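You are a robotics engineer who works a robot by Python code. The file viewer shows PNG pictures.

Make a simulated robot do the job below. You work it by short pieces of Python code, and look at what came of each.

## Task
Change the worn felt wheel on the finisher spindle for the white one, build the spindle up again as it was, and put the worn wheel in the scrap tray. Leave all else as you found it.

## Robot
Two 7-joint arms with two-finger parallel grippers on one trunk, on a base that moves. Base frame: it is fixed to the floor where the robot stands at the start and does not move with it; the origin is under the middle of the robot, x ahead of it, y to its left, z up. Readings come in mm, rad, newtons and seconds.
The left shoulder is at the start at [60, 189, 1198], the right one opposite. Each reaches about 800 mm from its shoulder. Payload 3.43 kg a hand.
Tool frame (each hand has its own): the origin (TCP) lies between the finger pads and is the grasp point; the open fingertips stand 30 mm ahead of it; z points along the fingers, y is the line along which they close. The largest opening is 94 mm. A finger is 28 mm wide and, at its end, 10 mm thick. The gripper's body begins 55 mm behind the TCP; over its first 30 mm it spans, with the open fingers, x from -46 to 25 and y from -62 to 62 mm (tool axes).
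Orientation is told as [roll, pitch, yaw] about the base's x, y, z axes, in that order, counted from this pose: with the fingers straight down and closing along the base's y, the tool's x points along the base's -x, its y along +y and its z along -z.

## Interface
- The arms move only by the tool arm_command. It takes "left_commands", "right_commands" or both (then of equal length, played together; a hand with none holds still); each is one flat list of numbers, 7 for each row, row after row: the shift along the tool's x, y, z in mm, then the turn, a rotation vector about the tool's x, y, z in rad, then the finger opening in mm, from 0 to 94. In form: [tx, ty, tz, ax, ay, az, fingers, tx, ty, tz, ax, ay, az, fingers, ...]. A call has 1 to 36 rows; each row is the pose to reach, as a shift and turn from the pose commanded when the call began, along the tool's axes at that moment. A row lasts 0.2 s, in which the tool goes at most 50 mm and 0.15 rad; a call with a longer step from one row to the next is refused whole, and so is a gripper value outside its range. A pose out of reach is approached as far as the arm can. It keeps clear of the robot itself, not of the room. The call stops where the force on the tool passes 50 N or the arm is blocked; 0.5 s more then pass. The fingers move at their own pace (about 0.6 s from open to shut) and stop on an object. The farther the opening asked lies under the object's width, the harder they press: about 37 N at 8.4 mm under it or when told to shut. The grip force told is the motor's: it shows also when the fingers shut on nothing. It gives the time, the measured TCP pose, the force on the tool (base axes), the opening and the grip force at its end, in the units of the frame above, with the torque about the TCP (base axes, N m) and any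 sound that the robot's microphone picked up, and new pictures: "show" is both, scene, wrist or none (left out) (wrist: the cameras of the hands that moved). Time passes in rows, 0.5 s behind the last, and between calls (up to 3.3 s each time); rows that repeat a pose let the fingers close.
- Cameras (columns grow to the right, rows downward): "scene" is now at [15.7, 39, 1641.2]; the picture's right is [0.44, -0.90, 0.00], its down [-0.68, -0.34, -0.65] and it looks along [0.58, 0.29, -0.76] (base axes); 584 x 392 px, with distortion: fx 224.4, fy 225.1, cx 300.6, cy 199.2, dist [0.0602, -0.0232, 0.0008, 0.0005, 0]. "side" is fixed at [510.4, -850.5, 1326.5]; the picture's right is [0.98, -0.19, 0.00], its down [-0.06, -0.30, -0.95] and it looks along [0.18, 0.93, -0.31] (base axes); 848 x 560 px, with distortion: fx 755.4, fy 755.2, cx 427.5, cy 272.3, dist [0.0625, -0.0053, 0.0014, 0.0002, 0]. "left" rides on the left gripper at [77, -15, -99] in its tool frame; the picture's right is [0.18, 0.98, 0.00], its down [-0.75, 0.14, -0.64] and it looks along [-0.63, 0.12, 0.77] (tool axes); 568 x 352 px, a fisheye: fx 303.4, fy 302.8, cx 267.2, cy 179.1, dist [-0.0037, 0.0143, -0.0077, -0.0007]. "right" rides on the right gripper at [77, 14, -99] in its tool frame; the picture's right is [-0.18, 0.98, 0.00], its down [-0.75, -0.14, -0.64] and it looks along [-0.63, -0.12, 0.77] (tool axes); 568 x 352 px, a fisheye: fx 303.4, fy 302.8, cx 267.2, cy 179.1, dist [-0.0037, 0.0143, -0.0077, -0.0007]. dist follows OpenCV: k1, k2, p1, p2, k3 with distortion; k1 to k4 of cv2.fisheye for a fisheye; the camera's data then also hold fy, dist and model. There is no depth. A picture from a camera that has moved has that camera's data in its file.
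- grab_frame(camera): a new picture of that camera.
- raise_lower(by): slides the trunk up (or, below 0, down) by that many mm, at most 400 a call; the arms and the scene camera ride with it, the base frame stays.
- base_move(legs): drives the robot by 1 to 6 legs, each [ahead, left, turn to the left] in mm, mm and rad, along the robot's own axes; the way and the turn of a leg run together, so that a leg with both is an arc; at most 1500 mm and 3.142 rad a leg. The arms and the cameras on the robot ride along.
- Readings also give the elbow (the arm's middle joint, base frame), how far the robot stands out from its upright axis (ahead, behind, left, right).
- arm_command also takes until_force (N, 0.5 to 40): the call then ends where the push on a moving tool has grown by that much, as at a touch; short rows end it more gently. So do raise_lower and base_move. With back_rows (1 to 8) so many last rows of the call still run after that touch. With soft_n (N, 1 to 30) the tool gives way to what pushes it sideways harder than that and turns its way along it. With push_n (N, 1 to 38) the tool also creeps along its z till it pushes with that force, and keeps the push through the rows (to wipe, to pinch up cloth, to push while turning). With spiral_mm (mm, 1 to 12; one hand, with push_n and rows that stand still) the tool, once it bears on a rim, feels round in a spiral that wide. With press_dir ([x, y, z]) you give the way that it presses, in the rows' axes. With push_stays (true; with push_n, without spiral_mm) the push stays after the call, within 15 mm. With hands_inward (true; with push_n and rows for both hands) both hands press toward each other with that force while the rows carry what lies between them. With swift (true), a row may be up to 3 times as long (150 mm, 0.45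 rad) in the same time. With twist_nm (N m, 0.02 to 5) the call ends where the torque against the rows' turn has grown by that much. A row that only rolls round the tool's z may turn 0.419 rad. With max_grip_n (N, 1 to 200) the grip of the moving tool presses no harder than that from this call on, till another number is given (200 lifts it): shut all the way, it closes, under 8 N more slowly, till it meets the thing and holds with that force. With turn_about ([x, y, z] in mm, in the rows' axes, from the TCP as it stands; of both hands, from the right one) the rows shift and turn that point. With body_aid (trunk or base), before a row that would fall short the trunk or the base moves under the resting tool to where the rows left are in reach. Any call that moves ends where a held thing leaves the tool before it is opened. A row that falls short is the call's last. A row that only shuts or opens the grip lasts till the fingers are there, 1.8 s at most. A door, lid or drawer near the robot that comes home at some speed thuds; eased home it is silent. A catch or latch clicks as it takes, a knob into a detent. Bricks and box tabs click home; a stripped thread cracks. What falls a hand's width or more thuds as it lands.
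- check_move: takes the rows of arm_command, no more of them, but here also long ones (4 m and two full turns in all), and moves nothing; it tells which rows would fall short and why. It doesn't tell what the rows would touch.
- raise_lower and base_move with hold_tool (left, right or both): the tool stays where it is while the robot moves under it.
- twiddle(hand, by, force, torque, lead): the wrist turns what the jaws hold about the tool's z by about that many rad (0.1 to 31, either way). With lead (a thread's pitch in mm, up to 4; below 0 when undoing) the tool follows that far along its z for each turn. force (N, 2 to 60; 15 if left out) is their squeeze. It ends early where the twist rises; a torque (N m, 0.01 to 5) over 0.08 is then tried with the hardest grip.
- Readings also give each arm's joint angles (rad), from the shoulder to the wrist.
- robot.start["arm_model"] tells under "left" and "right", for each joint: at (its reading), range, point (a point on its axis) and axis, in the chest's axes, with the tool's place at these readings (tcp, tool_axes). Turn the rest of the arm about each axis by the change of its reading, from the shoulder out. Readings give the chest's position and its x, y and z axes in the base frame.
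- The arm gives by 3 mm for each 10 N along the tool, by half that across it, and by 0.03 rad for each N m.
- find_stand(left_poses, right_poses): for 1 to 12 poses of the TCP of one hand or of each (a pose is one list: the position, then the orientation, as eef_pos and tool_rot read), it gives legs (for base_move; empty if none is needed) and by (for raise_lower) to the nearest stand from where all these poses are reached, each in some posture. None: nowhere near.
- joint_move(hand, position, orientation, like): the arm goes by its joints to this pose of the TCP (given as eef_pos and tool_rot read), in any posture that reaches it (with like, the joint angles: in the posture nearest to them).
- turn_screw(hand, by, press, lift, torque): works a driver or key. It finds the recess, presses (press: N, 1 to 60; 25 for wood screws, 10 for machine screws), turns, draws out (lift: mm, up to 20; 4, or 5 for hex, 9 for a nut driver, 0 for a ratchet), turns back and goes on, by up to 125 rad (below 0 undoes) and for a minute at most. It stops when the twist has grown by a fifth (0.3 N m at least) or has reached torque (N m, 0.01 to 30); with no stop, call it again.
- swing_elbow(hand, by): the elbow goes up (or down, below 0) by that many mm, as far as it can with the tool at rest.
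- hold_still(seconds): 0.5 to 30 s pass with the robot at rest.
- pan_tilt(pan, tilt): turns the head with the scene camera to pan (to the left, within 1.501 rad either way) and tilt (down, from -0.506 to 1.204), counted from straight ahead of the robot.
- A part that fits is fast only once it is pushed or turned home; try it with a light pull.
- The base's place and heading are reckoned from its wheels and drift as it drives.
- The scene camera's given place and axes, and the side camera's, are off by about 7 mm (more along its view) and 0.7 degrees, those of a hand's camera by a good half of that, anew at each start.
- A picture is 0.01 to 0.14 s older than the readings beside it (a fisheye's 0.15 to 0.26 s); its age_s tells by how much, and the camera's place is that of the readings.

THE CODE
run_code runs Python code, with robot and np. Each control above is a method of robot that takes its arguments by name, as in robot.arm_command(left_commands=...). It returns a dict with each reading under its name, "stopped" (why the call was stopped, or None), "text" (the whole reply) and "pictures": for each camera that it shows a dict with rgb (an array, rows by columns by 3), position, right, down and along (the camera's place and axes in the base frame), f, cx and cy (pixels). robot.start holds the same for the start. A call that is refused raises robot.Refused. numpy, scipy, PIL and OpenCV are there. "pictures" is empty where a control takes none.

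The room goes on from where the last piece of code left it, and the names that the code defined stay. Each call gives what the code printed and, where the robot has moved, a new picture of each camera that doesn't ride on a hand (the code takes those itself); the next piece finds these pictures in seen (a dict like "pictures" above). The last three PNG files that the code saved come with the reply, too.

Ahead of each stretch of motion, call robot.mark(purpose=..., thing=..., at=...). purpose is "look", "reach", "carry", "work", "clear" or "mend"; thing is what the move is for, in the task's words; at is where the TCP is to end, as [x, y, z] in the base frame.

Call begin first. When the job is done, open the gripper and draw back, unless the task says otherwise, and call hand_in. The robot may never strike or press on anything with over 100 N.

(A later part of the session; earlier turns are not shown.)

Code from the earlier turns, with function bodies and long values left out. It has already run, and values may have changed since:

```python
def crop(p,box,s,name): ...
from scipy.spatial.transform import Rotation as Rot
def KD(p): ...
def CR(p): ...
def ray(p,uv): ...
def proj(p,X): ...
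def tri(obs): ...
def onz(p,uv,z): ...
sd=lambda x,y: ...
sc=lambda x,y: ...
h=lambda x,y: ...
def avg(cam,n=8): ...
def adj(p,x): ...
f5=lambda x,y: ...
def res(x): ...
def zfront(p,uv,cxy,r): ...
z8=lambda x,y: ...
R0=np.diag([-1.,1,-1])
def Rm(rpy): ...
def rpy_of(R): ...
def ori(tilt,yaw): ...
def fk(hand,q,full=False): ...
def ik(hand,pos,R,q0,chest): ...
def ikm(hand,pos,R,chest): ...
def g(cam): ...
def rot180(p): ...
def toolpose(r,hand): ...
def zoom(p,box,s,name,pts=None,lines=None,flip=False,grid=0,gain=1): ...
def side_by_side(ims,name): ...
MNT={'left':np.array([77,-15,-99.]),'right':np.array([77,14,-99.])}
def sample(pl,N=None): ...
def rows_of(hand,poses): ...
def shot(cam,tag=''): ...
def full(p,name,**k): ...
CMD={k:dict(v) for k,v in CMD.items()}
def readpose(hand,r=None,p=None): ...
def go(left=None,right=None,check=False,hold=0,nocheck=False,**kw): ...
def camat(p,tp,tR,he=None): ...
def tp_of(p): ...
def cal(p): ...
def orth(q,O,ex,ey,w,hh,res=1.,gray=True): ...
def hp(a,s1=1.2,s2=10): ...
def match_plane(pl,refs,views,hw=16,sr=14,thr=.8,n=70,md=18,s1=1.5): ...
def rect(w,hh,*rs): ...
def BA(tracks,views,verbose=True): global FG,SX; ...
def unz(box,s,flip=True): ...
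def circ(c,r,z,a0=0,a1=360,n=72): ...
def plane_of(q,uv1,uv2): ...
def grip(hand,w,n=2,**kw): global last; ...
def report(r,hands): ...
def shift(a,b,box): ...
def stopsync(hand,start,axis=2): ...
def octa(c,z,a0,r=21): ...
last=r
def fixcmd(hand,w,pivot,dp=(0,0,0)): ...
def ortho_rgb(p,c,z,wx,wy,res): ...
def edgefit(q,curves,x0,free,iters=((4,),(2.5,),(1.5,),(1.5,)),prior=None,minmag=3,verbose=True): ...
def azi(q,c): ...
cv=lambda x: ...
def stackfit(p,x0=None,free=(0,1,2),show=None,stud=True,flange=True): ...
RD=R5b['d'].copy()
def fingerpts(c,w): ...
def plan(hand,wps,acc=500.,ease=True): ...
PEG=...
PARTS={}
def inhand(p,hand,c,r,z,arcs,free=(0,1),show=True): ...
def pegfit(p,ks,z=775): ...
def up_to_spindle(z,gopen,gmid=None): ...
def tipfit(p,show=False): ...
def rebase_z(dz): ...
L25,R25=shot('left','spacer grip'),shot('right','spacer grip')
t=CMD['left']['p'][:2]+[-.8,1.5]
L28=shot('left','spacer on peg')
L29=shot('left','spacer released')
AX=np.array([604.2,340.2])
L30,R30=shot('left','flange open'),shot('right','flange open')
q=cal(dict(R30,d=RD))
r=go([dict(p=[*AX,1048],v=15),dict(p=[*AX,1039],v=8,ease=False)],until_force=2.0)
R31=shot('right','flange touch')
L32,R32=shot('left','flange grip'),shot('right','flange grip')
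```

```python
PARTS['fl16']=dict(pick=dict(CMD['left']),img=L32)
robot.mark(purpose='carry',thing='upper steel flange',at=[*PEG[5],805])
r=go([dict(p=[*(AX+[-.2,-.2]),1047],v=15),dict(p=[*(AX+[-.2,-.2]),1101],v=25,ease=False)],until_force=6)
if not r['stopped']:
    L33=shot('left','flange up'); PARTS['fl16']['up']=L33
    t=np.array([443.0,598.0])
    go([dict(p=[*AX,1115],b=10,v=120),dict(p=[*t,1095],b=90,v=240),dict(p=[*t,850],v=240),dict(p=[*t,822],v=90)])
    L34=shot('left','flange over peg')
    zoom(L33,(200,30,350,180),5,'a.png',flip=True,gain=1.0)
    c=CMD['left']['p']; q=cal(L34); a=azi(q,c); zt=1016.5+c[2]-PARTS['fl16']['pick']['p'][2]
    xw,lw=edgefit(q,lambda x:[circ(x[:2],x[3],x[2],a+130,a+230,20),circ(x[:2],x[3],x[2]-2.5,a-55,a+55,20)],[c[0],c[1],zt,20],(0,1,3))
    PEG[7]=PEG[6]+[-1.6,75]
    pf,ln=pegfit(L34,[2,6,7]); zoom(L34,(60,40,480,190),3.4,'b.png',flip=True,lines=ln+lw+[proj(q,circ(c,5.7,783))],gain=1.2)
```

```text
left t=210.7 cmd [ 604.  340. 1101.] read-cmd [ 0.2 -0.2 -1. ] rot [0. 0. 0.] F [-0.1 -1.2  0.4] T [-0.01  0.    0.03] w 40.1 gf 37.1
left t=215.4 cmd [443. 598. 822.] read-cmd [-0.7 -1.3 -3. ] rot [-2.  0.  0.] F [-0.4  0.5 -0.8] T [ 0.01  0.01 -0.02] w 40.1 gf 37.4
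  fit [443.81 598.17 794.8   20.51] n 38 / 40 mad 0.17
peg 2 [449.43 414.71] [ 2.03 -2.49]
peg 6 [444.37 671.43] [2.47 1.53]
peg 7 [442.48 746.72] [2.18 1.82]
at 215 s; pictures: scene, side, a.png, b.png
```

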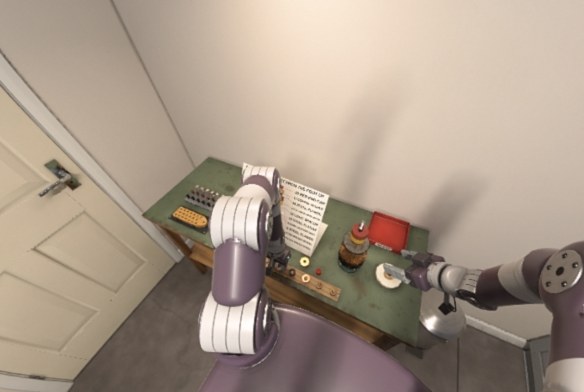

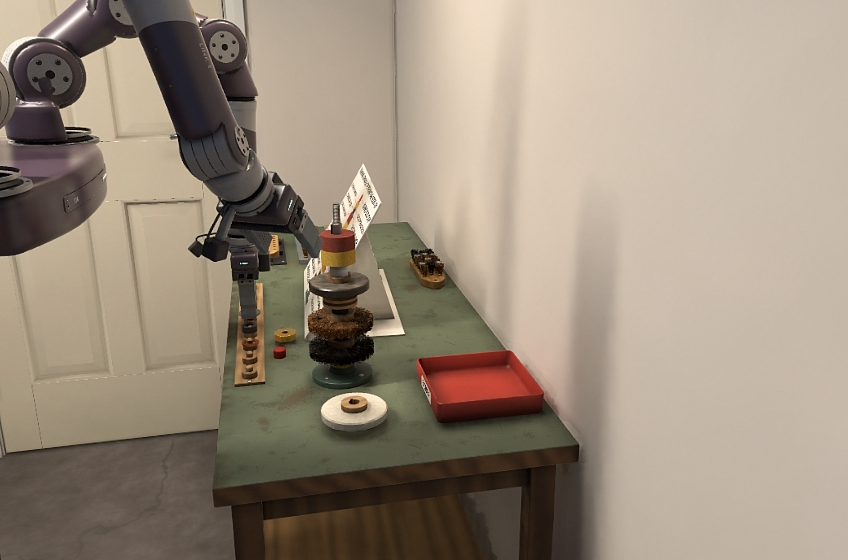

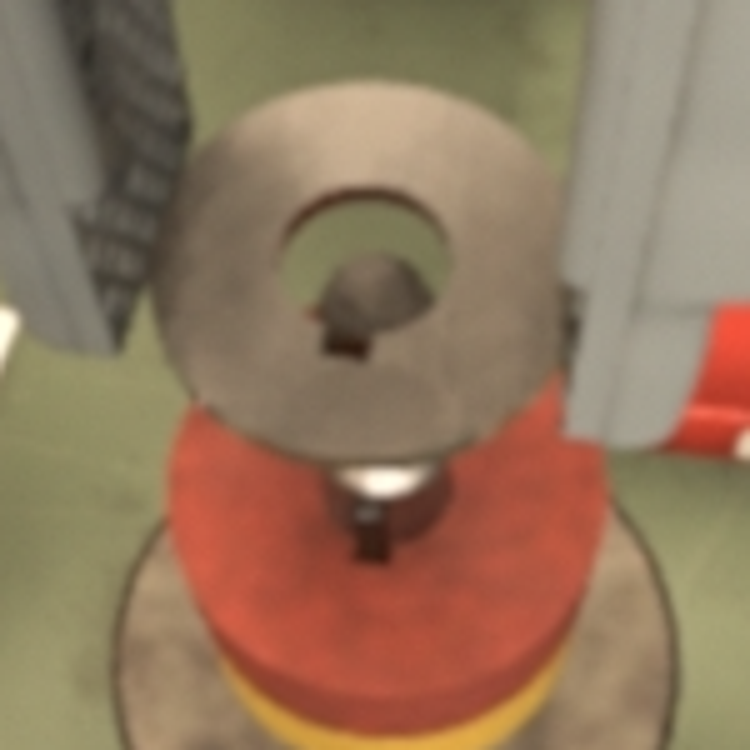

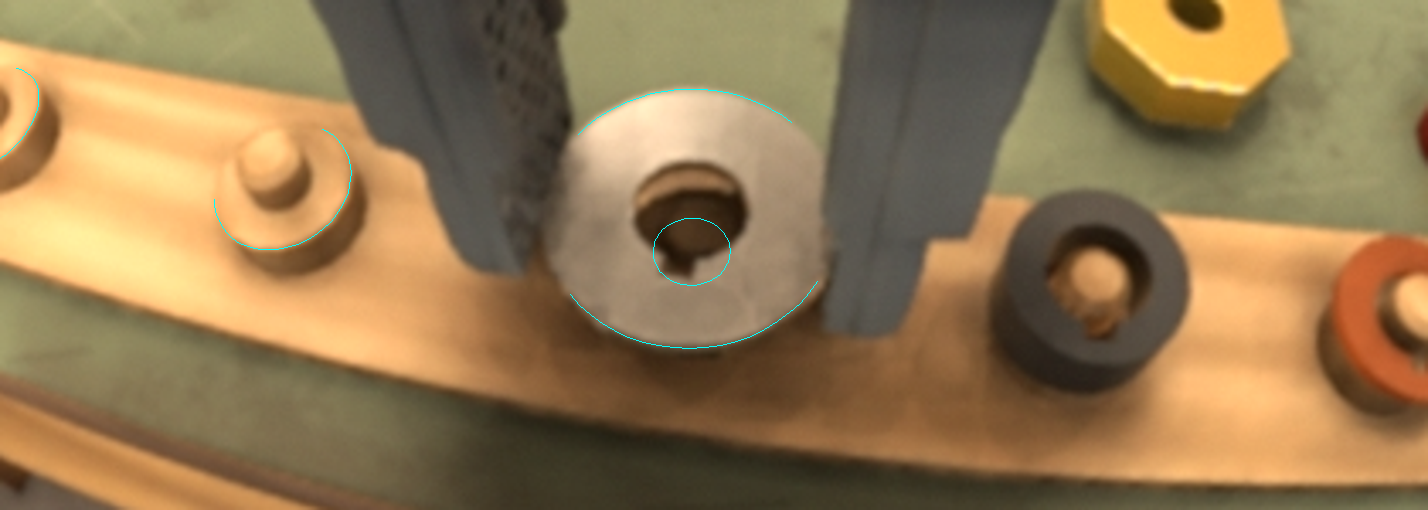

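```python
t=CMD['left']['p'][:2]+[.7,-.7]
r=go([dict(p=[*t,818],v=25),dict(p=[*t,812],v=25),dict(p=[*t,802],v=10,ease=False)],until_force=2.0)
if r['stopped']: stopsync('left',None)
L35=shot('left','flange on peg')
assert r['stopped'] and CMD['left']['p'][2]<809
PARTS['fl16'].update(put=dict(CMD['left']),putimg=L35)
robot.mark(purpose='clear',thing='upper steel flange',at=[*t,840])
grip('left',52,n=1)
L36=shot('left','flange released')
AX=np.array([604.0,340.0])
robot.mark(purpose='reach',thing='red and yellow sanding drums',at=[*AX,1014])
up_to_spindle(1026,70)
L37,R37=shot('left','drums open'),shot('right','drums open')
side_by_side([zoom(L36,(200,60,350,200),4.5,None,flip=True,gain=1.1),zoom(L37,(180,70,370,230),4.5,None,flip=True,gain=1.1)],'a.png')
q=cal(dict(R37,d=RD)); zoom(R37,(235,95,340,230),7,'b.png',flip=True,gain=1.3,pts=proj(q,fingerpts(CMD['left'],70)))
```

```text
left t=217.2 cmd [443.7 597.3 802. ] read-cmd [ 0.7 -1.2  4.3] rot [-2.  2. -2.] F [0.6 1.2 0. ] T [ 0.01 -0.03  0.  ] w 40.1 gf 37.2
  STOP: stopped in row 7 (left hand): the force on the tool changed by as much as was asked; the commanded pose now lies on the row's line, as far along as the tool got | stopped in row 7 (left hand): the force on the tool changed by as much as was asked; the commanded pose now lies on the row's line, as far along as the tool got
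  synced [443.7  597.3  805.65] [444.4 596.1 806.3] [443.45 596.86 805.01]
left t=217.8 cmd [443.7  597.3  805.65] read-cmd [ 0.5  -1.3   0.75] rot [-2.  2.  0.] F [ 0.2 -0.4  0.2] T [ 0.02  0.03 -0.02] w 52.1 gf 0.0
left t=223.3 cmd [ 604.  340. 1026.] read-cmd [ 0.7 -2.2  1.7] rot [-5.  0. -1.] F [-0.1 -0.3 -0.3] T [-0.01  0.01 -0.02] w 70.2 gf 0.0
at 223 s; pictures: scene, side, a.png, b.png
```

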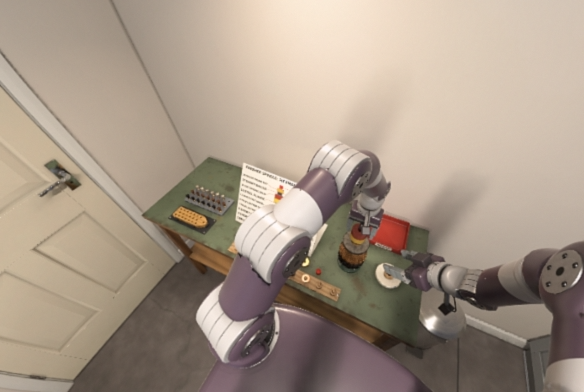

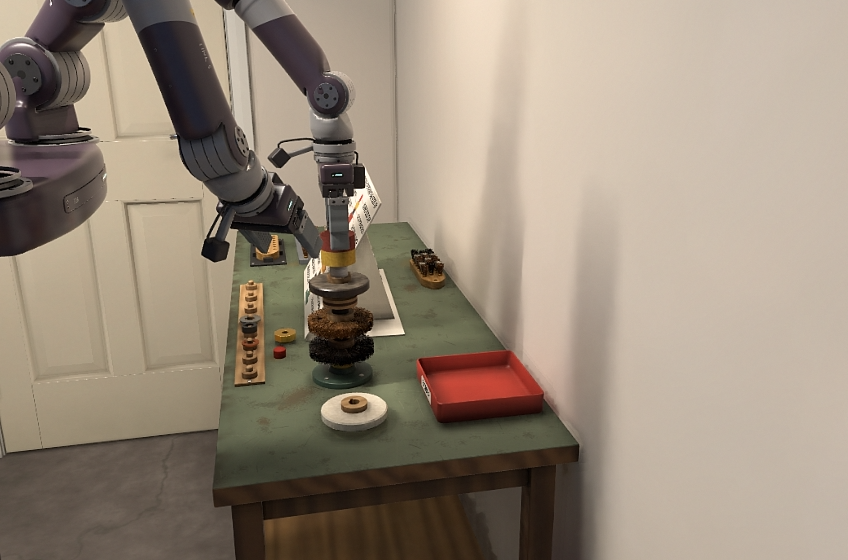

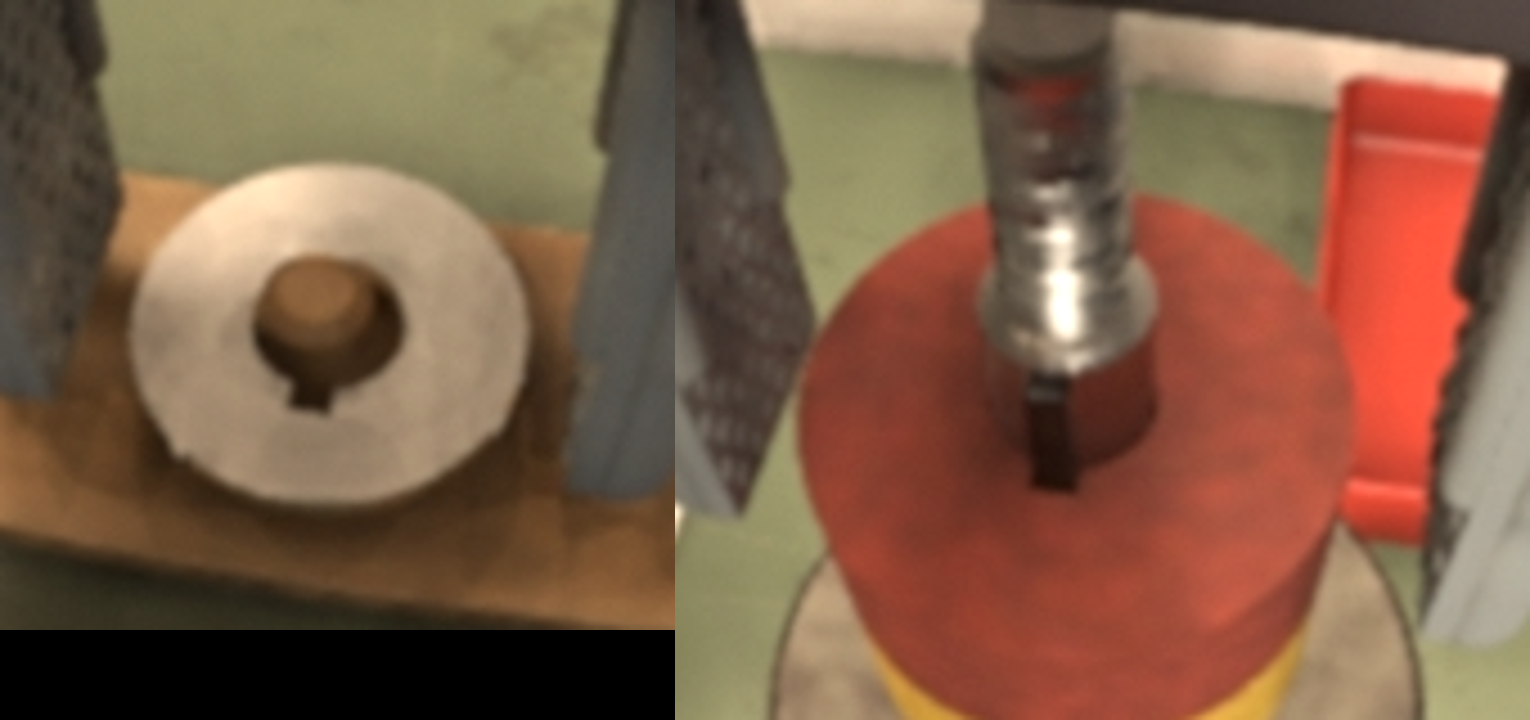

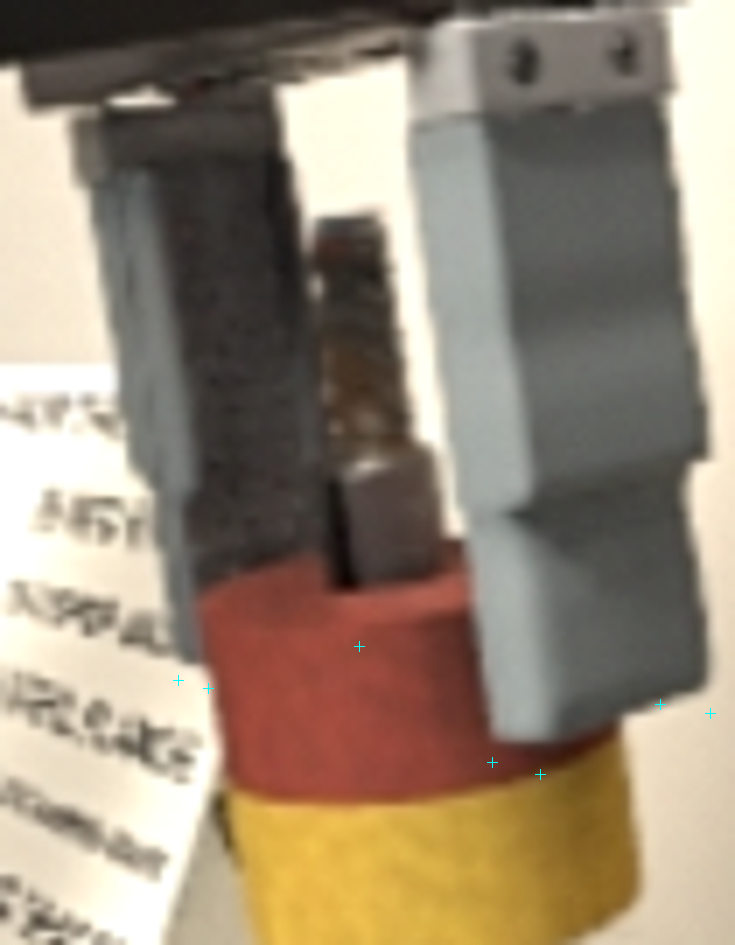

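```python
q=cal(L37); a=azi(q,AX)
x,ln=edgefit(q,lambda x:[circ(x[:2],x[3],x[2],a+70,a+150,20),circ(x[:2],x[3],x[2],a-150,a-70,20)],[*AX,1011.5,27.5],(0,1,3))
t=np.array([604.0,np.clip(x[1],339,341.2)])
r=go([dict(p=[*t,1012.5],g=66,v=25)],until_force=3)
assert not r['stopped']
grip('left',40)
L38,R38=shot('left','drums grip'),shot('right','drums grip')
q=cal(dict(R38,d=RD)); side_by_side([zoom(L38,(180,70,370,230),4.5,None,flip=True,gain=1.1),zoom(R38,(235,95,340,230),6,None,flip=True,gain=1.3,pts=proj(q,fingerpts(CMD['left'],55)))],'a.png')
```

```text
fit [ 603.22  341.22 1011.5    27.34] n 39 / 40 mad 0.11
left t=224.6 cmd [ 604.   341.2 1012.5] read-cmd [-1.  -1.3  2.5] rot [-3.  1. -1.] F [-0.3  0.8  0.2] T [0.01 0.   0.03] w 66.2 gf 0.0
left t=225.8 cmd [ 604.   341.2 1012.5] read-cmd [-0.6 -1.5  2.4] rot [-0. -2. -2.] F [0.3 0.3 0.8] T [0.01 0.   0.02] w 55.2 gf 36.9
at 226 s; pictures: scene, side, a.png
```

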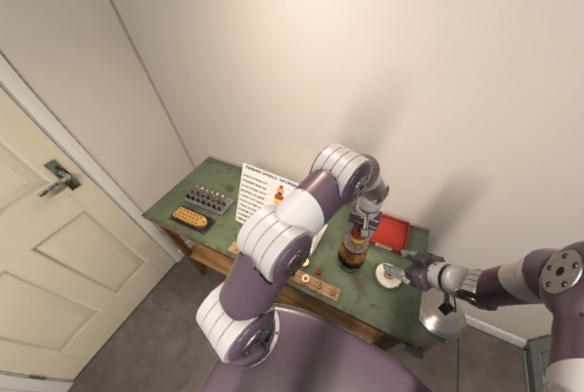

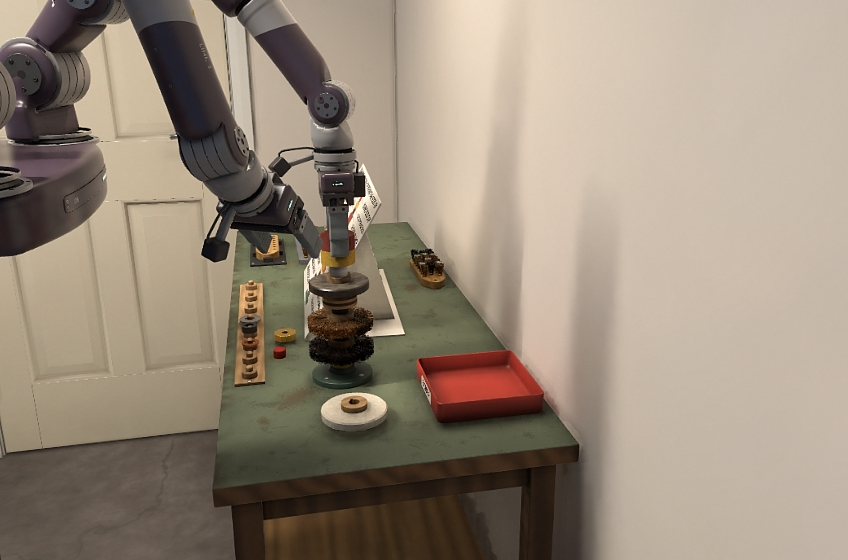

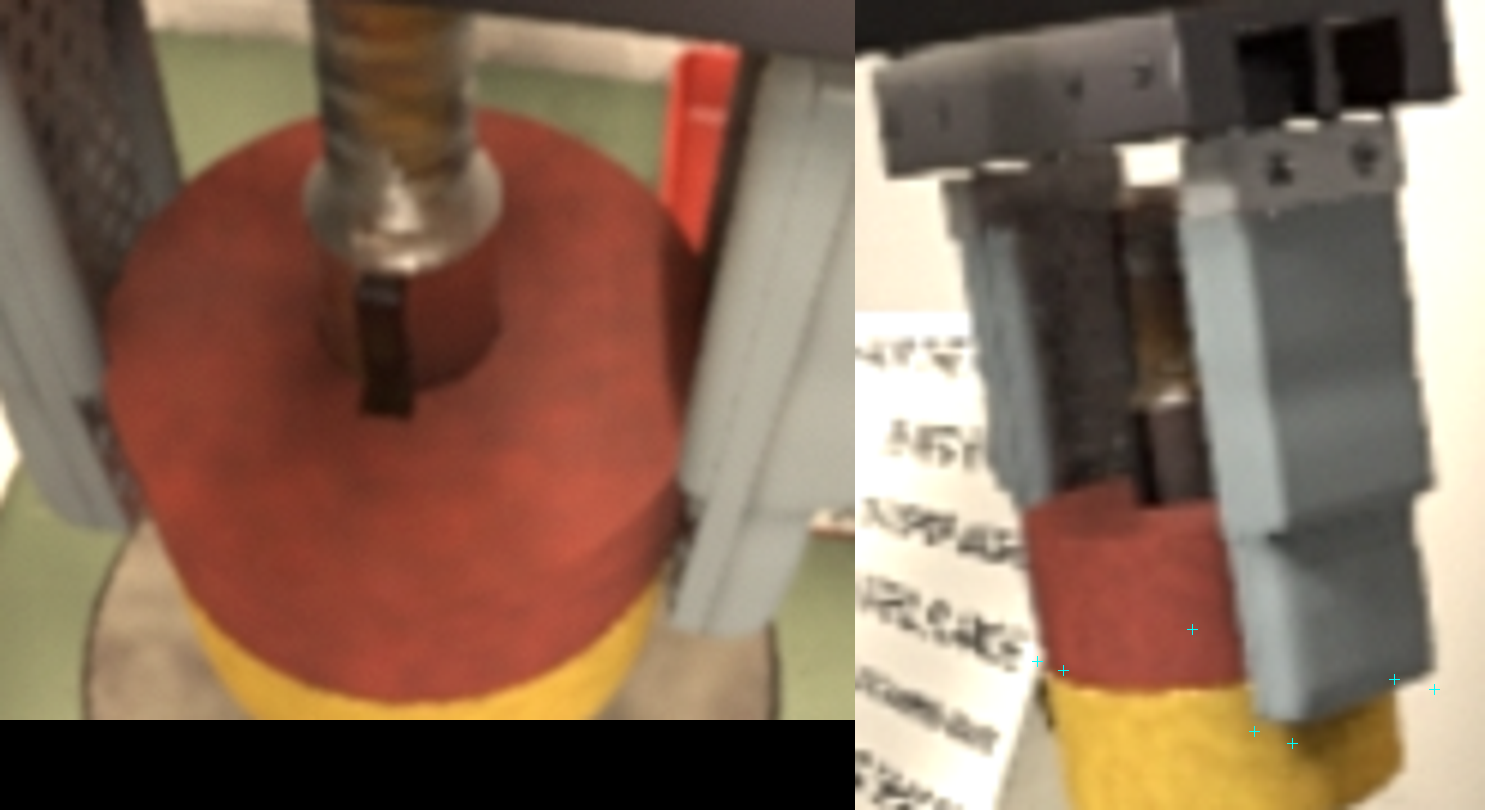

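```python
rebase_z(2.2); PARTS['drums']=dict(pick=dict(CMD['left']),img=L38)
robot.mark(purpose='carry',thing='red and yellow sanding drums',at=[443,670.5,823])
t=CMD['left']['p'][:2]
r=go([dict(p=[*t,1075],v=25,ease=False)],until_force=8)
L39,R39=shot('left','drums mid'),shot('right','drums mid')
side_by_side([zoom(L39,(180,40,370,230),4.2,None,flip=True,gain=1.1),zoom(R39,(235,75,340,230),6,None,flip=True,gain=1.3)],'a.png')
print(shift(L38,L39,(225,70,330,90)))
```

```text
left t=228.8 cmd [ 604.   341.2 1075. ] read-cmd [-0.6 -1.4 -1.3] rot [-3.  0. -3.] F [ 0.9 -2.9 -2.8] T [-0.05 -0.03  0.02] w 55.2 gf 37.1
(array([ 0.06, -0.23]), 0.976)
at 229 s; pictures: scene, side, a.png
```

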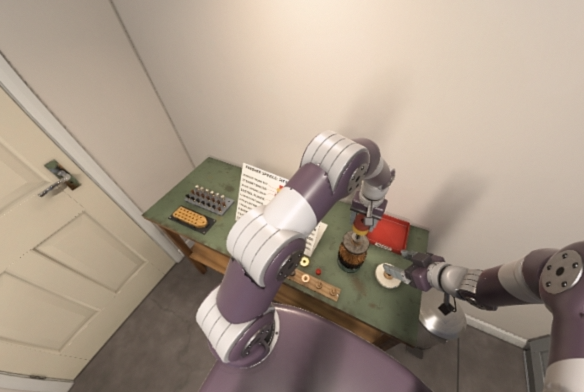

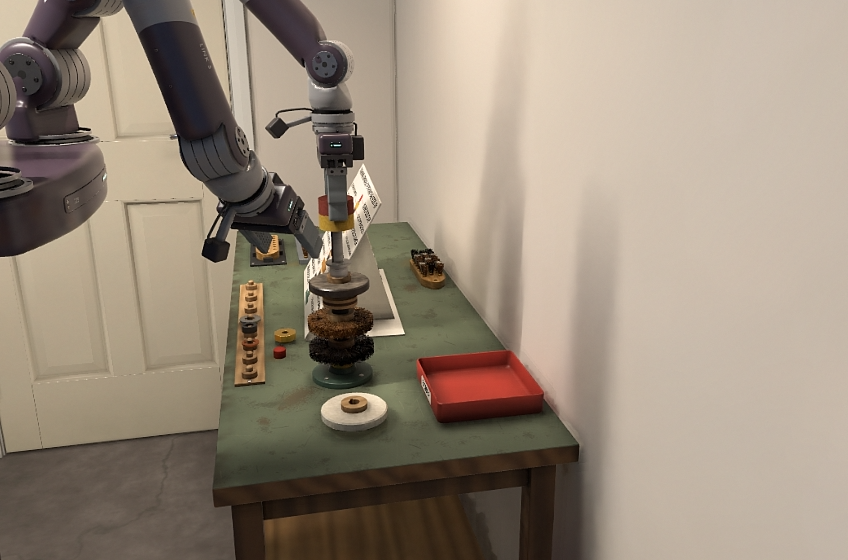

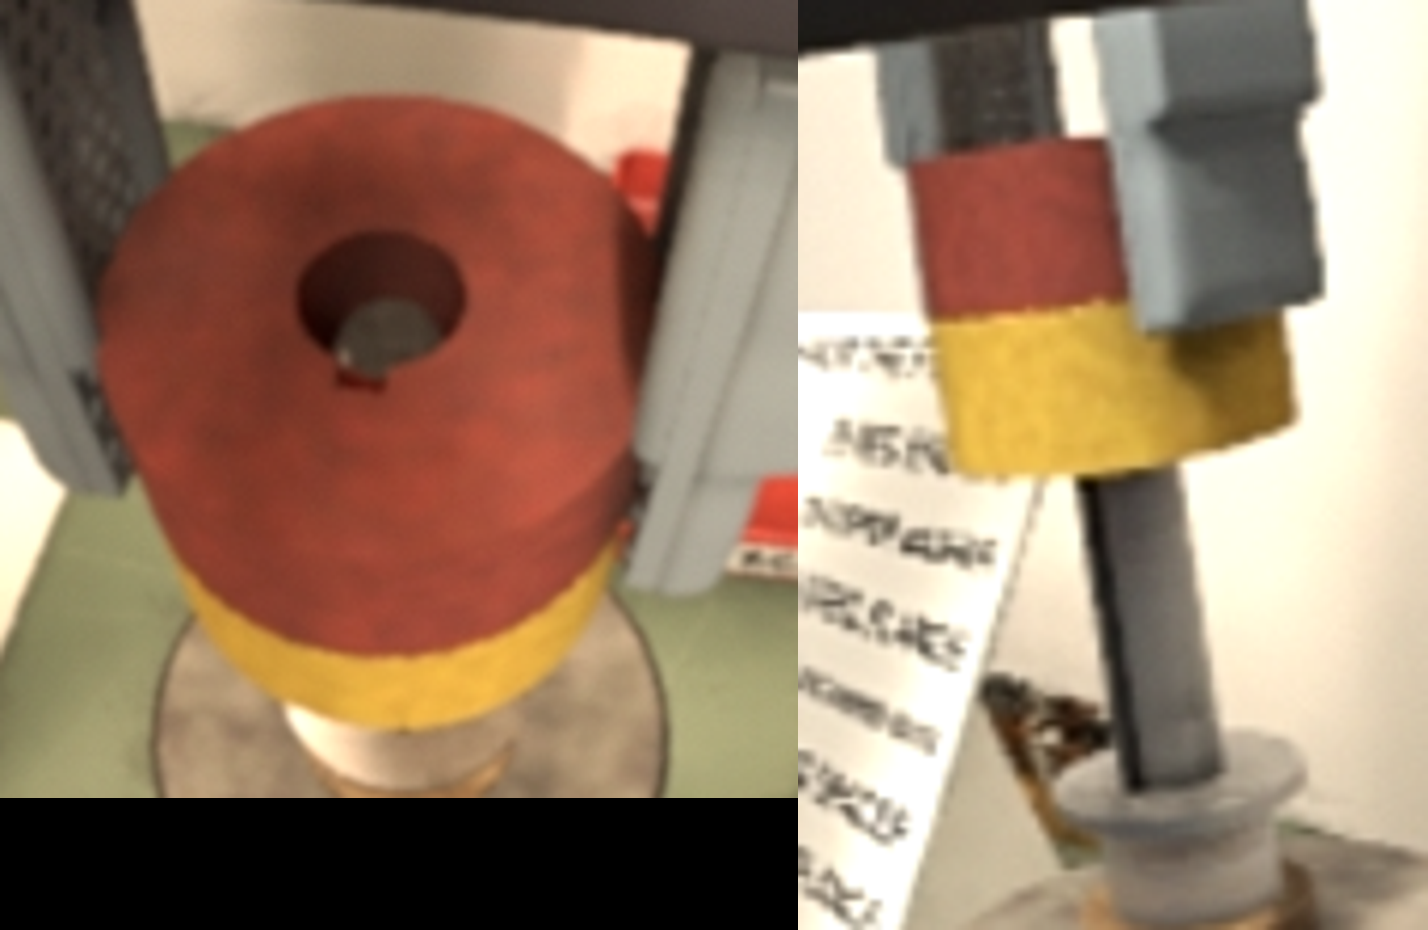

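```python
t0=np.array([604.1,340.6])
r=go([dict(p=[*t0,1080],v=25),dict(p=[*t0,1119],v=25,ease=False)],until_force=8)
assert not r['stopped']
L40,R40=shot('left','drums up'),shot('right','drums up'); PARTS['drums']['up']=L40
t=np.array([443.0,670.8])
go([dict(p=[*t0,1130],b=8,v=100),dict(p=[*t,1105],b=90,v=200),dict(p=[*t,870],v=200),dict(p=[*t,840],v=80)])
L41=shot('left','drums over peg')
c=CMD['left']['p']; q=cal(L41); a=azi(q,c); zt=1014+c[2]-PARTS['drums']['pick']['p'][2]
xw,lw=edgefit(q,lambda x:[circ(x[:2],x[3],x[2],a+135,a+225,20),circ(x[:2],x[3],x[2]-23.5,a-45,a+45,20)],[c[0],c[1],zt,27.6],(0,1,3))
PEG[8]=PEG[7]+[-1.6,75]
pf,ln=pegfit(L41,[7,8])
xf,lf=edgefit(q,lambda x:[circ(x[:2],20.3,777.5,-60,60,30),circ(x[:2],20.3,777.5,200,290,20)],[444.3,597.5],(0,1))
zoom(L41,(60,40,480,220),3.4,'a.png',flip=True,lines=ln+lw+lf,gain=1.2)
```

```text
left t=230.9 cmd [ 604.1  340.6 1119. ] read-cmd [-1.1  0.  -0.8] rot [-1.  1. -3.] F [ 0.8 -1.4 -1.5] T [ 0.01 -0.01  0.01] w 55.2 gf 37.5
left t=236.2 cmd [443.  670.8 840. ] read-cmd [-0.6  0.3 -1.1] rot [-1.  1. -3.] F [ 0.6 -0.1 -1.4] T [0.01 0.   0.  ] w 55.2 gf 37.2
  fit [441.85 670.58 839.3   27.42] n 40 / 40 mad 0.09
peg 7 [442.12 743.53] [ 1.82 -1.37]
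peg 8 [440.97 817.89] [ 2.27 -2.01]
  fit [446.82 593.6 ] n 42 / 50 mad 0.38
at 236 s; pictures: scene, side, a.png
```

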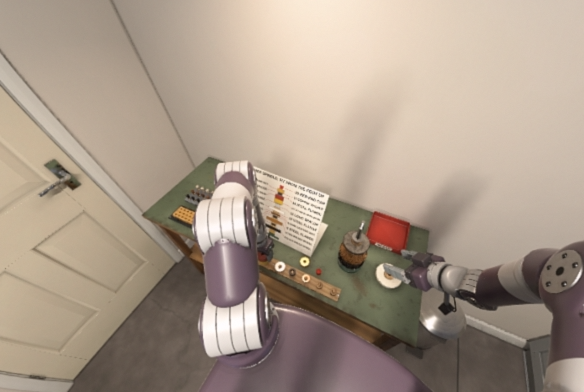

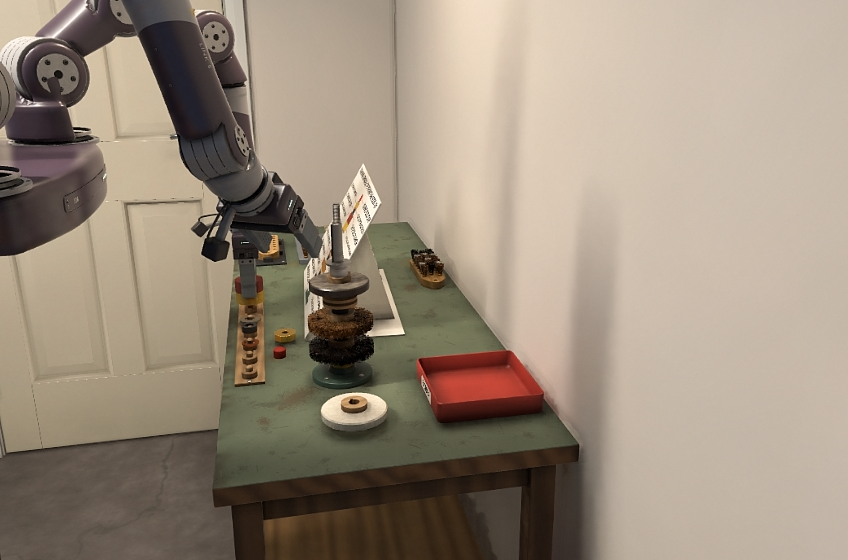

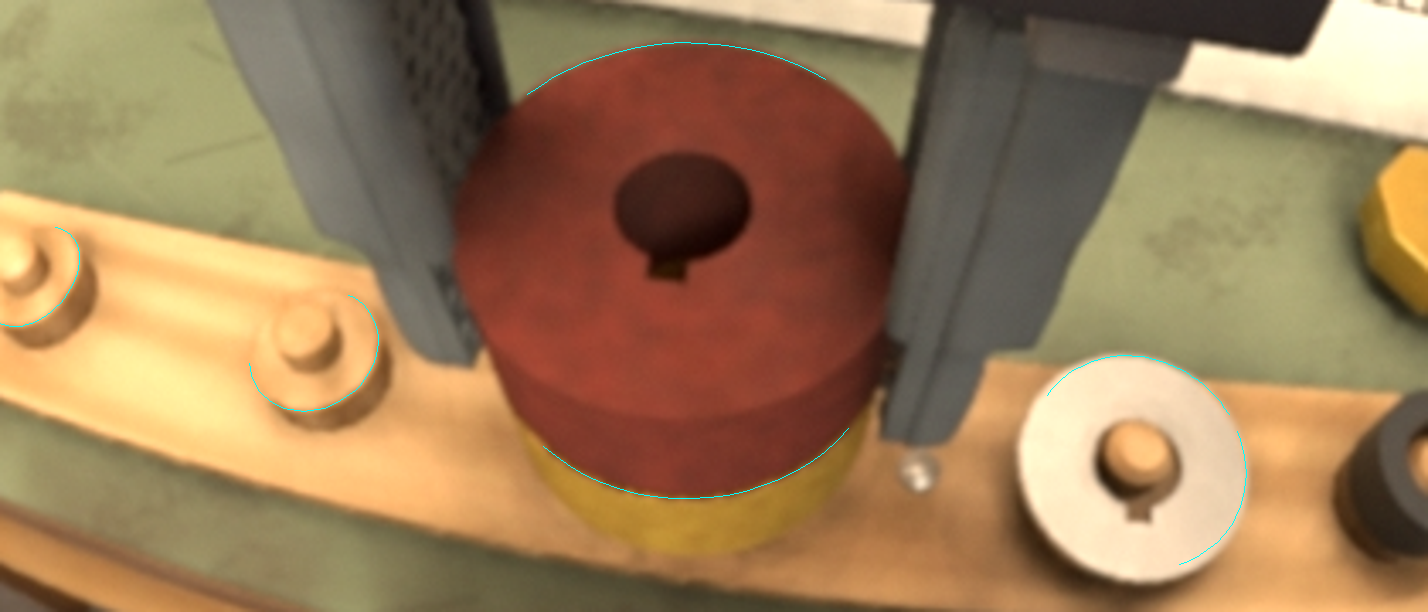

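```python
t=CMD['left']['p'][:2]+[1.5,-1.6]
r=go([dict(p=[*t,836],v=20),dict(p=[*t,829],v=25),dict(p=[*t,819],v=10,ease=False)],until_force=3.0)
if r['stopped']: stopsync('left',None)
L42=shot('left','drums on peg')
assert r['stopped'] and CMD['left']['p'][2]<826.5
PARTS['drums'].update(put=dict(CMD['left']),putimg=L42)
robot.mark(purpose='clear',thing='red and yellow sanding drums',at=[*t,875])
grip('left',68,n=2)
L43=shot('left','drums released')
side_by_side([zoom(p,(180,60,370,230),3.8,None,flip=True,gain=1.2) for p in(L42,L43)],'a.png')
def tcp_for(corner_xy,corner_z,tilt,yaw):
    return np.array([*corner_xy,corner_z])-Rm(ori(tilt,yaw))@np.array([14,0,30.])
for yw in(-30,-15,0):
    tg=tcp_for(AX,957,45,yw); d=np.array([np.cos(np.radians(yw)),np.sin(np.radians(yw)),0])
    w=[dict(p=[*t,875],v=120),dict(p=[*t,900],b=20),dict(p=[480,500,990],o=ori(35,yw/2),b=60),dict(p=tg-45*d,o=ori(45,yw),g=56)]
    print(yw,tg); go(w,check=True)
```

```text
left t=237.8 cmd [444.5 669.2 819. ] read-cmd [ 0.6 -1.4  5. ] rot [-1.  1. -3.] F [-1.  -0.4 -0.1] T [ 0.03 -0.01  0.02] w 55.2 gf 37.1
  STOP: stopped in row 5 (left hand): the force on the tool changed by as much as was asked; the commanded pose now lies on the row's line, as far along as the tool got | stopped in row 5 (left hand): the force on the tool changed by as much as was asked; the commanded pose now lies on the row's line, as far along as the tool got
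  synced [444.5  669.2  824.35] [445.1 667.8 824. ] [444.86 670.13 824.7 ]
left t=238.6 cmd [444.5  669.2  824.35] read-cmd [ 0.5  -1.3  -0.35] rot [-1.  1. -3.] F [ 0.8 -0.2 -0.4] T [-0.01 -0.01  0.01] w 67.8 gf 0.0
-30 [594.2  345.66 988.11]
17 rows every row is in reach
-15 [593.07 342.93 988.11]
16 rows left hand would fall short: row 10, 11, 12, 13, 14, 15, 16 (row 10: joint 2, 3, 5, 7 at its end (1 is at the shoulder); short by 11.0 mm and 0.017 rad; another posture of the arm reaches the last pose; with body_aid the robot looks for a place from which the rows are in reach)
0 [592.69 340.   988.11]
17 rows left hand would fall short: row 9, 10, 11, 12, 13, 14, 15, 16, 17 (row 9: joint 2, 3, 5, 7 at its end (1 is at the shoulder); short by 12.0 mm and 0.035 rad; another posture of the arm reaches the last pose; with body_aid the robot looks for a place from which the rows are in reach)
at 239 s; pictures: scene, side, a.png
```

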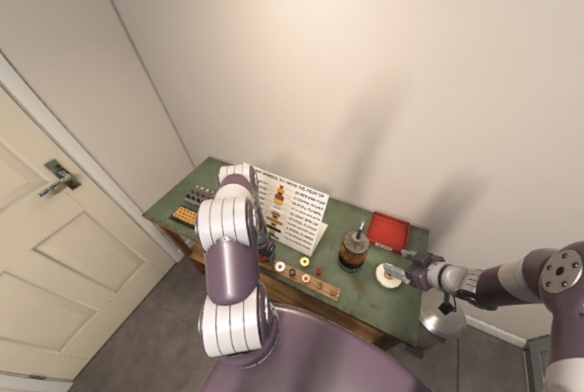

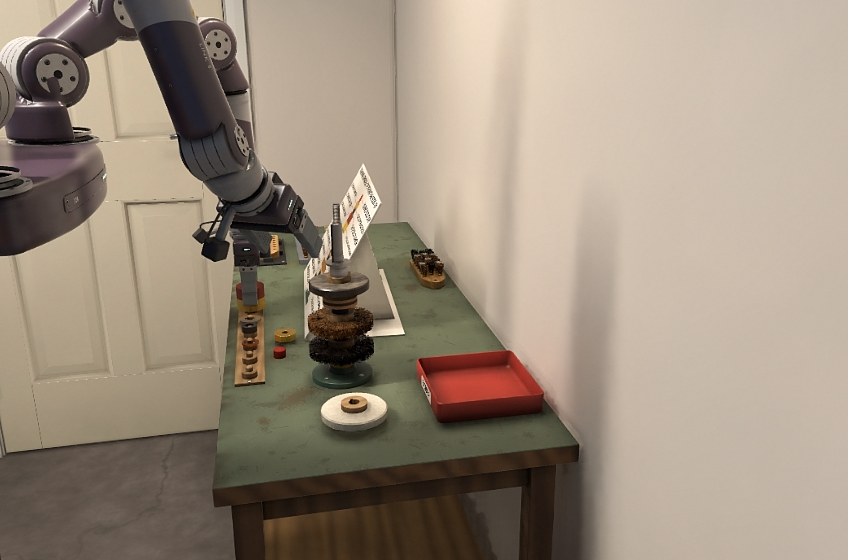

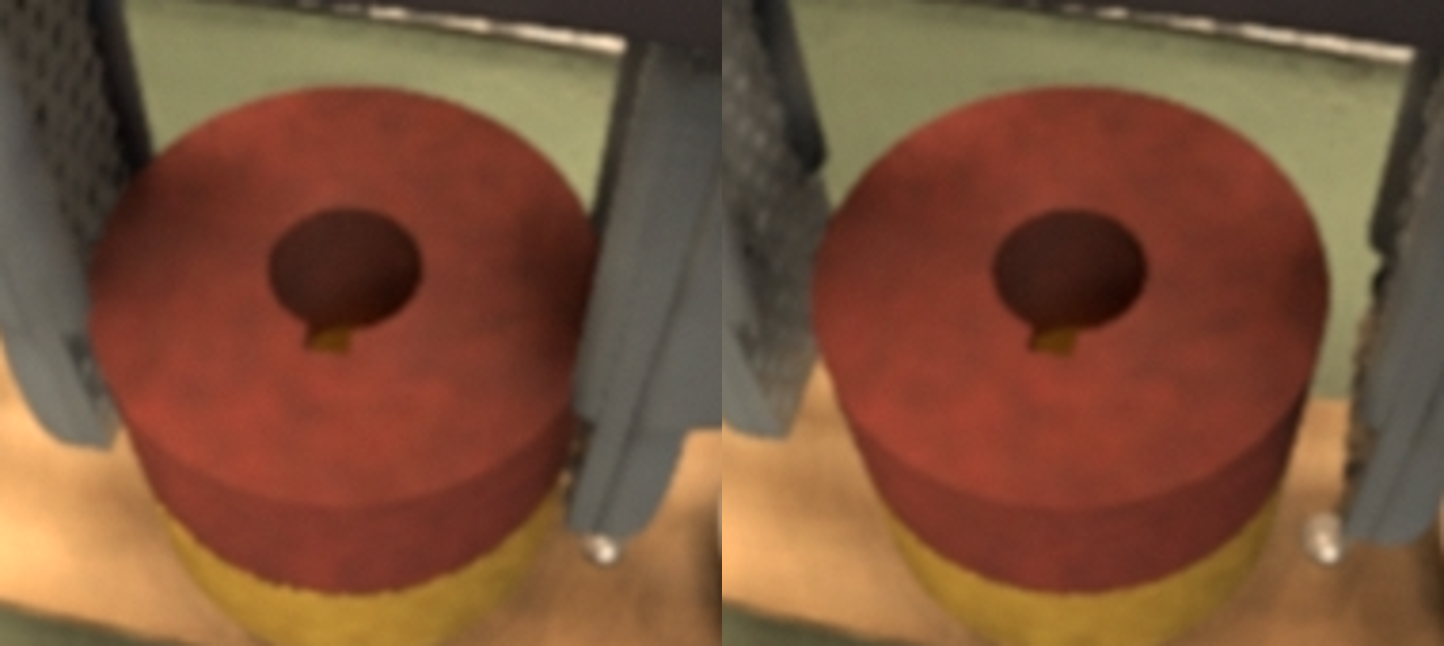

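```python
print(last['left_joint angles'],last['chest position'])
SH={'left':np.array([169.,479.]),'right':np.array([169.,101.])}
def inplane(hand,p,tilt,yaw):
    ph=np.arctan2(p[1]-SH[hand][1],p[0]-SH[hand][0])
    return (Rot.from_euler('z',ph)*Rot.from_euler('y',-np.radians(tilt))*Rot.from_euler('z',np.radians(yaw)-ph)).as_matrix()@R0
YL=-18.; dL=np.array([np.cos(np.radians(YL)),np.sin(np.radians(YL)),0])
AX=np.array([603.8,340.6])
tg=tcp_for(AX,958.5,45,YL); t=CMD['left']['p'][:2]
w=[dict(p=[*t,872],v=120),dict(p=[*t,895],b=15)]
a_,b_=np.array([*t,895]),tg-75*dL+[0,0,10]
for s in(.25,.5,.75):
    p=a_+(b_-a_)*s; w.append(dict(p=p,o=inplane('left',p,45*s*1.15,YL*s),b=15,v=230))
w+=[dict(p=b_,o=ori(45,YL),g=58,b=30,v=230),dict(p=tg-22*dL+[0,0,2],v=120)]
ps=go(w,check=True); q=np.array(last['left_joint angles'])
for p,R,_ in ps['left'][::2]:
    q,e=ik('left',p,R,q,np.array(last['chest position'])); print(p,q,round(e,1))
# later poses, as long rows
seq=ps['left']+[(tg,Rm(ori(45,YL)),58),(tg+[0,0,115],Rm(ori(45,YL)),58),(tcp_for(PEG[2],1000,45,YL),Rm(ori(45,YL)),58),(tcp_for(PEG[2],769,45,YL),Rm(ori(45,YL)),58)]
print(robot.check_move(left_commands=rows_of('left',seq))['text'],len(seq))
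```

```text
[0.597, 0.934, 0.759, 1.386, 0.028, 0.065, -0.627] [109.2, 292.6, 1258.4]
16 rows left hand would fall short: row 7, 8, 9, 10, 11, 12, 13, 14, 15, 16 (row 7: joint 3, 7 at its end (1 is at the shoulder); short by 45.0 mm and 0.14 rad; another posture of the arm reaches the last pose; with body_aid the robot looks for a place from which the rows are in reach)
[444.5  669.2  835.17] [ 0.6   1.03  0.52  1.57  0.03  0.02 -0.63] 0.0
[444.58 668.9  884.22] [ 0.6   0.87  0.52  1.69  0.01  0.06 -0.61] 0.0
[462.35 599.4  919.18] [ 0.39  0.57  0.8   1.8  -0.01 -0.24 -0.44] 0.0
[482.98 518.72 947.14] [ 0.12  0.44  0.9   1.93  0.   -0.59 -0.28] 0.0
[502.71 441.56 973.87] [-0.12  0.41  0.95  1.98  0.   -0.87 -0.12] 0.0
[526.39 372.51 996.01] [-0.28  0.41  0.89  1.95 -0.03 -0.9  -0.  ] 0.0
[563.46 353.71 992.99] [-0.31  0.5   0.79  1.86 -0.01 -0.8   0.  ] 0.0
[571.82 350.99 991.66] [-0.31  0.52  0.77  1.84 -0.01 -0.77  0.  ] 0.0
left hand would fall short: row 7, 8, 9, 10, 11, 12, 13, 14, 15, 16, 17, 18, 19, 20 (row 7: joint 3, 7 at its end (1 is at the shoulder); short by 45.0 mm and 0.14 rad; another posture of the arm reaches the last pose; with body_aid the robot looks for a place from which the rows are in reach) 20
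at 239 s; pictures: scene, side
```

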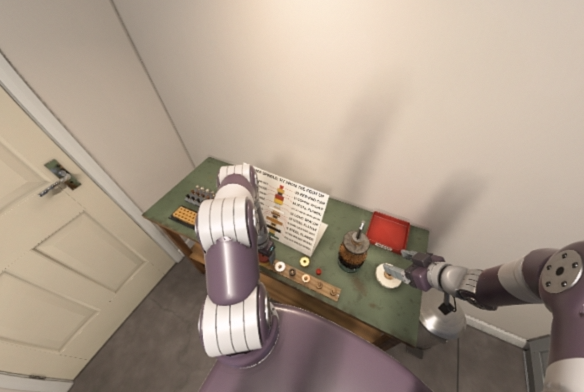

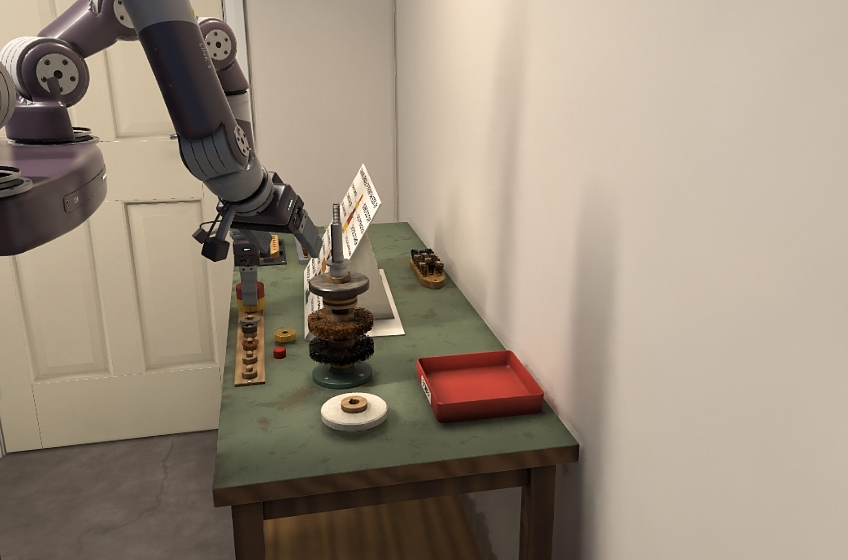

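```python
ch=np.array(last['chest position']); q0=np.array(last['left_joint angles'])
qa,_=ik('left',np.array([*t,885.]),Rm([0,0,0]),q0,ch); qa=np.array([.597,.80,.74,1.53,0.02,.07,-.62]); print(fk('left',qa)[0]+ch)
pre=tg-60*dL+[0,0,8]
qb,e=ik('left',pre,Rm(ori(45,YL)),np.array([-.3,.45,.85,1.9,0,-.85,0]),ch); print(pre,qb,e)
for s in np.linspace(0,1,9):
    p,R=fk('left',qa+(qb-qa)*s); print(p+ch,p+ch+R@[0,0,30],p+ch+R@MNT['left'])
```

```text
[439.82 664.58 868.12]
[535.98 362.64 997.61] [-0.31  0.43  0.86  1.93 -0.01 -0.86  0.  ] 0.0001308138433125587
[439.82 664.58 868.12] [439.92 664.61 838.12] [362.46 649.7  966.86]
[467.98 638.14 878.43] [470.64 639.58 848.58] [381.98 621.77 969.48]
[493.03 607.24 890.55] [498.52 609.47 861.14] [398.32 591.7  972.67]
[514.09 572.28 904.43] [522.54 574.63 875.74] [411.2  559.76 976.62]
[530.38 533.85 920.02] [541.77 535.62 892.33] [420.29 526.3  981.49]
[541.19 492.7  937.24] [555.35 493.22 910.8 ] [425.29 491.73 987.45]
[545.95 449.74 955.99] [562.59 448.4  931.06] [425.89 456.54 994.64]
[544.28 406.01 976.15] [562.95 402.28 952.97] [ 421.85  421.35 1003.18]
[535.98 362.64 997.61] [556.15 356.08 976.4 ] [ 412.98  386.83 1013.17]
at 239 s; pictures: none, as the robot has not moved
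```

```python
go([dict(p=[*t,905],v=200,ease=False)])
robot.mark(purpose='reach',thing='lower steel flange',at=[float(v) for v in tg])
OLD=dict(CMD['left'])
r=robot.joint_move(hand='left',position=[float(v) for v in pre],orientation=[float(v) for v in ori(45,YL)],like=[float(v) for v in qb]); last=r
CMD['left']=dict(p=pre.copy(),R=Rm(ori(45,YL)),g=68.); report(r,['left']); print(r['left_joint angles'],r['chest position'])
go([dict(p=tg-22*dL+[0,0,1],g=56,v=100)])
L44,R44=shot('left','fl13 pre'),shot('right','fl13 pre')
full(L44,'a.png'); q=cal(dict(R44,d=RD)); zoom(R44,(200,40,400,230),5,'b.png',flip=True,gain=1.3,pts=proj(q,fingerpts(CMD['left'],56)))
```

```text
left t=239.8 cmd [444.5 669.2 905. ] read-cmd [-0.7 -3.2  0.8] rot [-1.  1. -3.] F [ 0.3 -0.1  0.7] T [ 0.03 -0.01  0.  ] w 67.8 gf 0.0
left t=241.7 cmd [535.98 362.64 997.61] read-cmd [ 0.22 -1.44  0.09] rot [-1.  1.  1.] F [0.  0.2 0.2] T [0.01 0.   0.  ] w 67.8 gf 0.0
[-0.314, 0.374, 0.946, 1.876, 0.003, -0.84, 0.002] [109.9, 291.2, 1261.8]
left t=243.9 cmd [572.12 350.89 990.61] read-cmd [ 0.48  0.11 -0.01] rot [3. 6. 2.] F [ 0.2  0.2 -0.2] T [ 0.04  0.01 -0.02] w 56.9 gf 0.0
at 244 s; pictures: scene, side, a.png, b.png
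```

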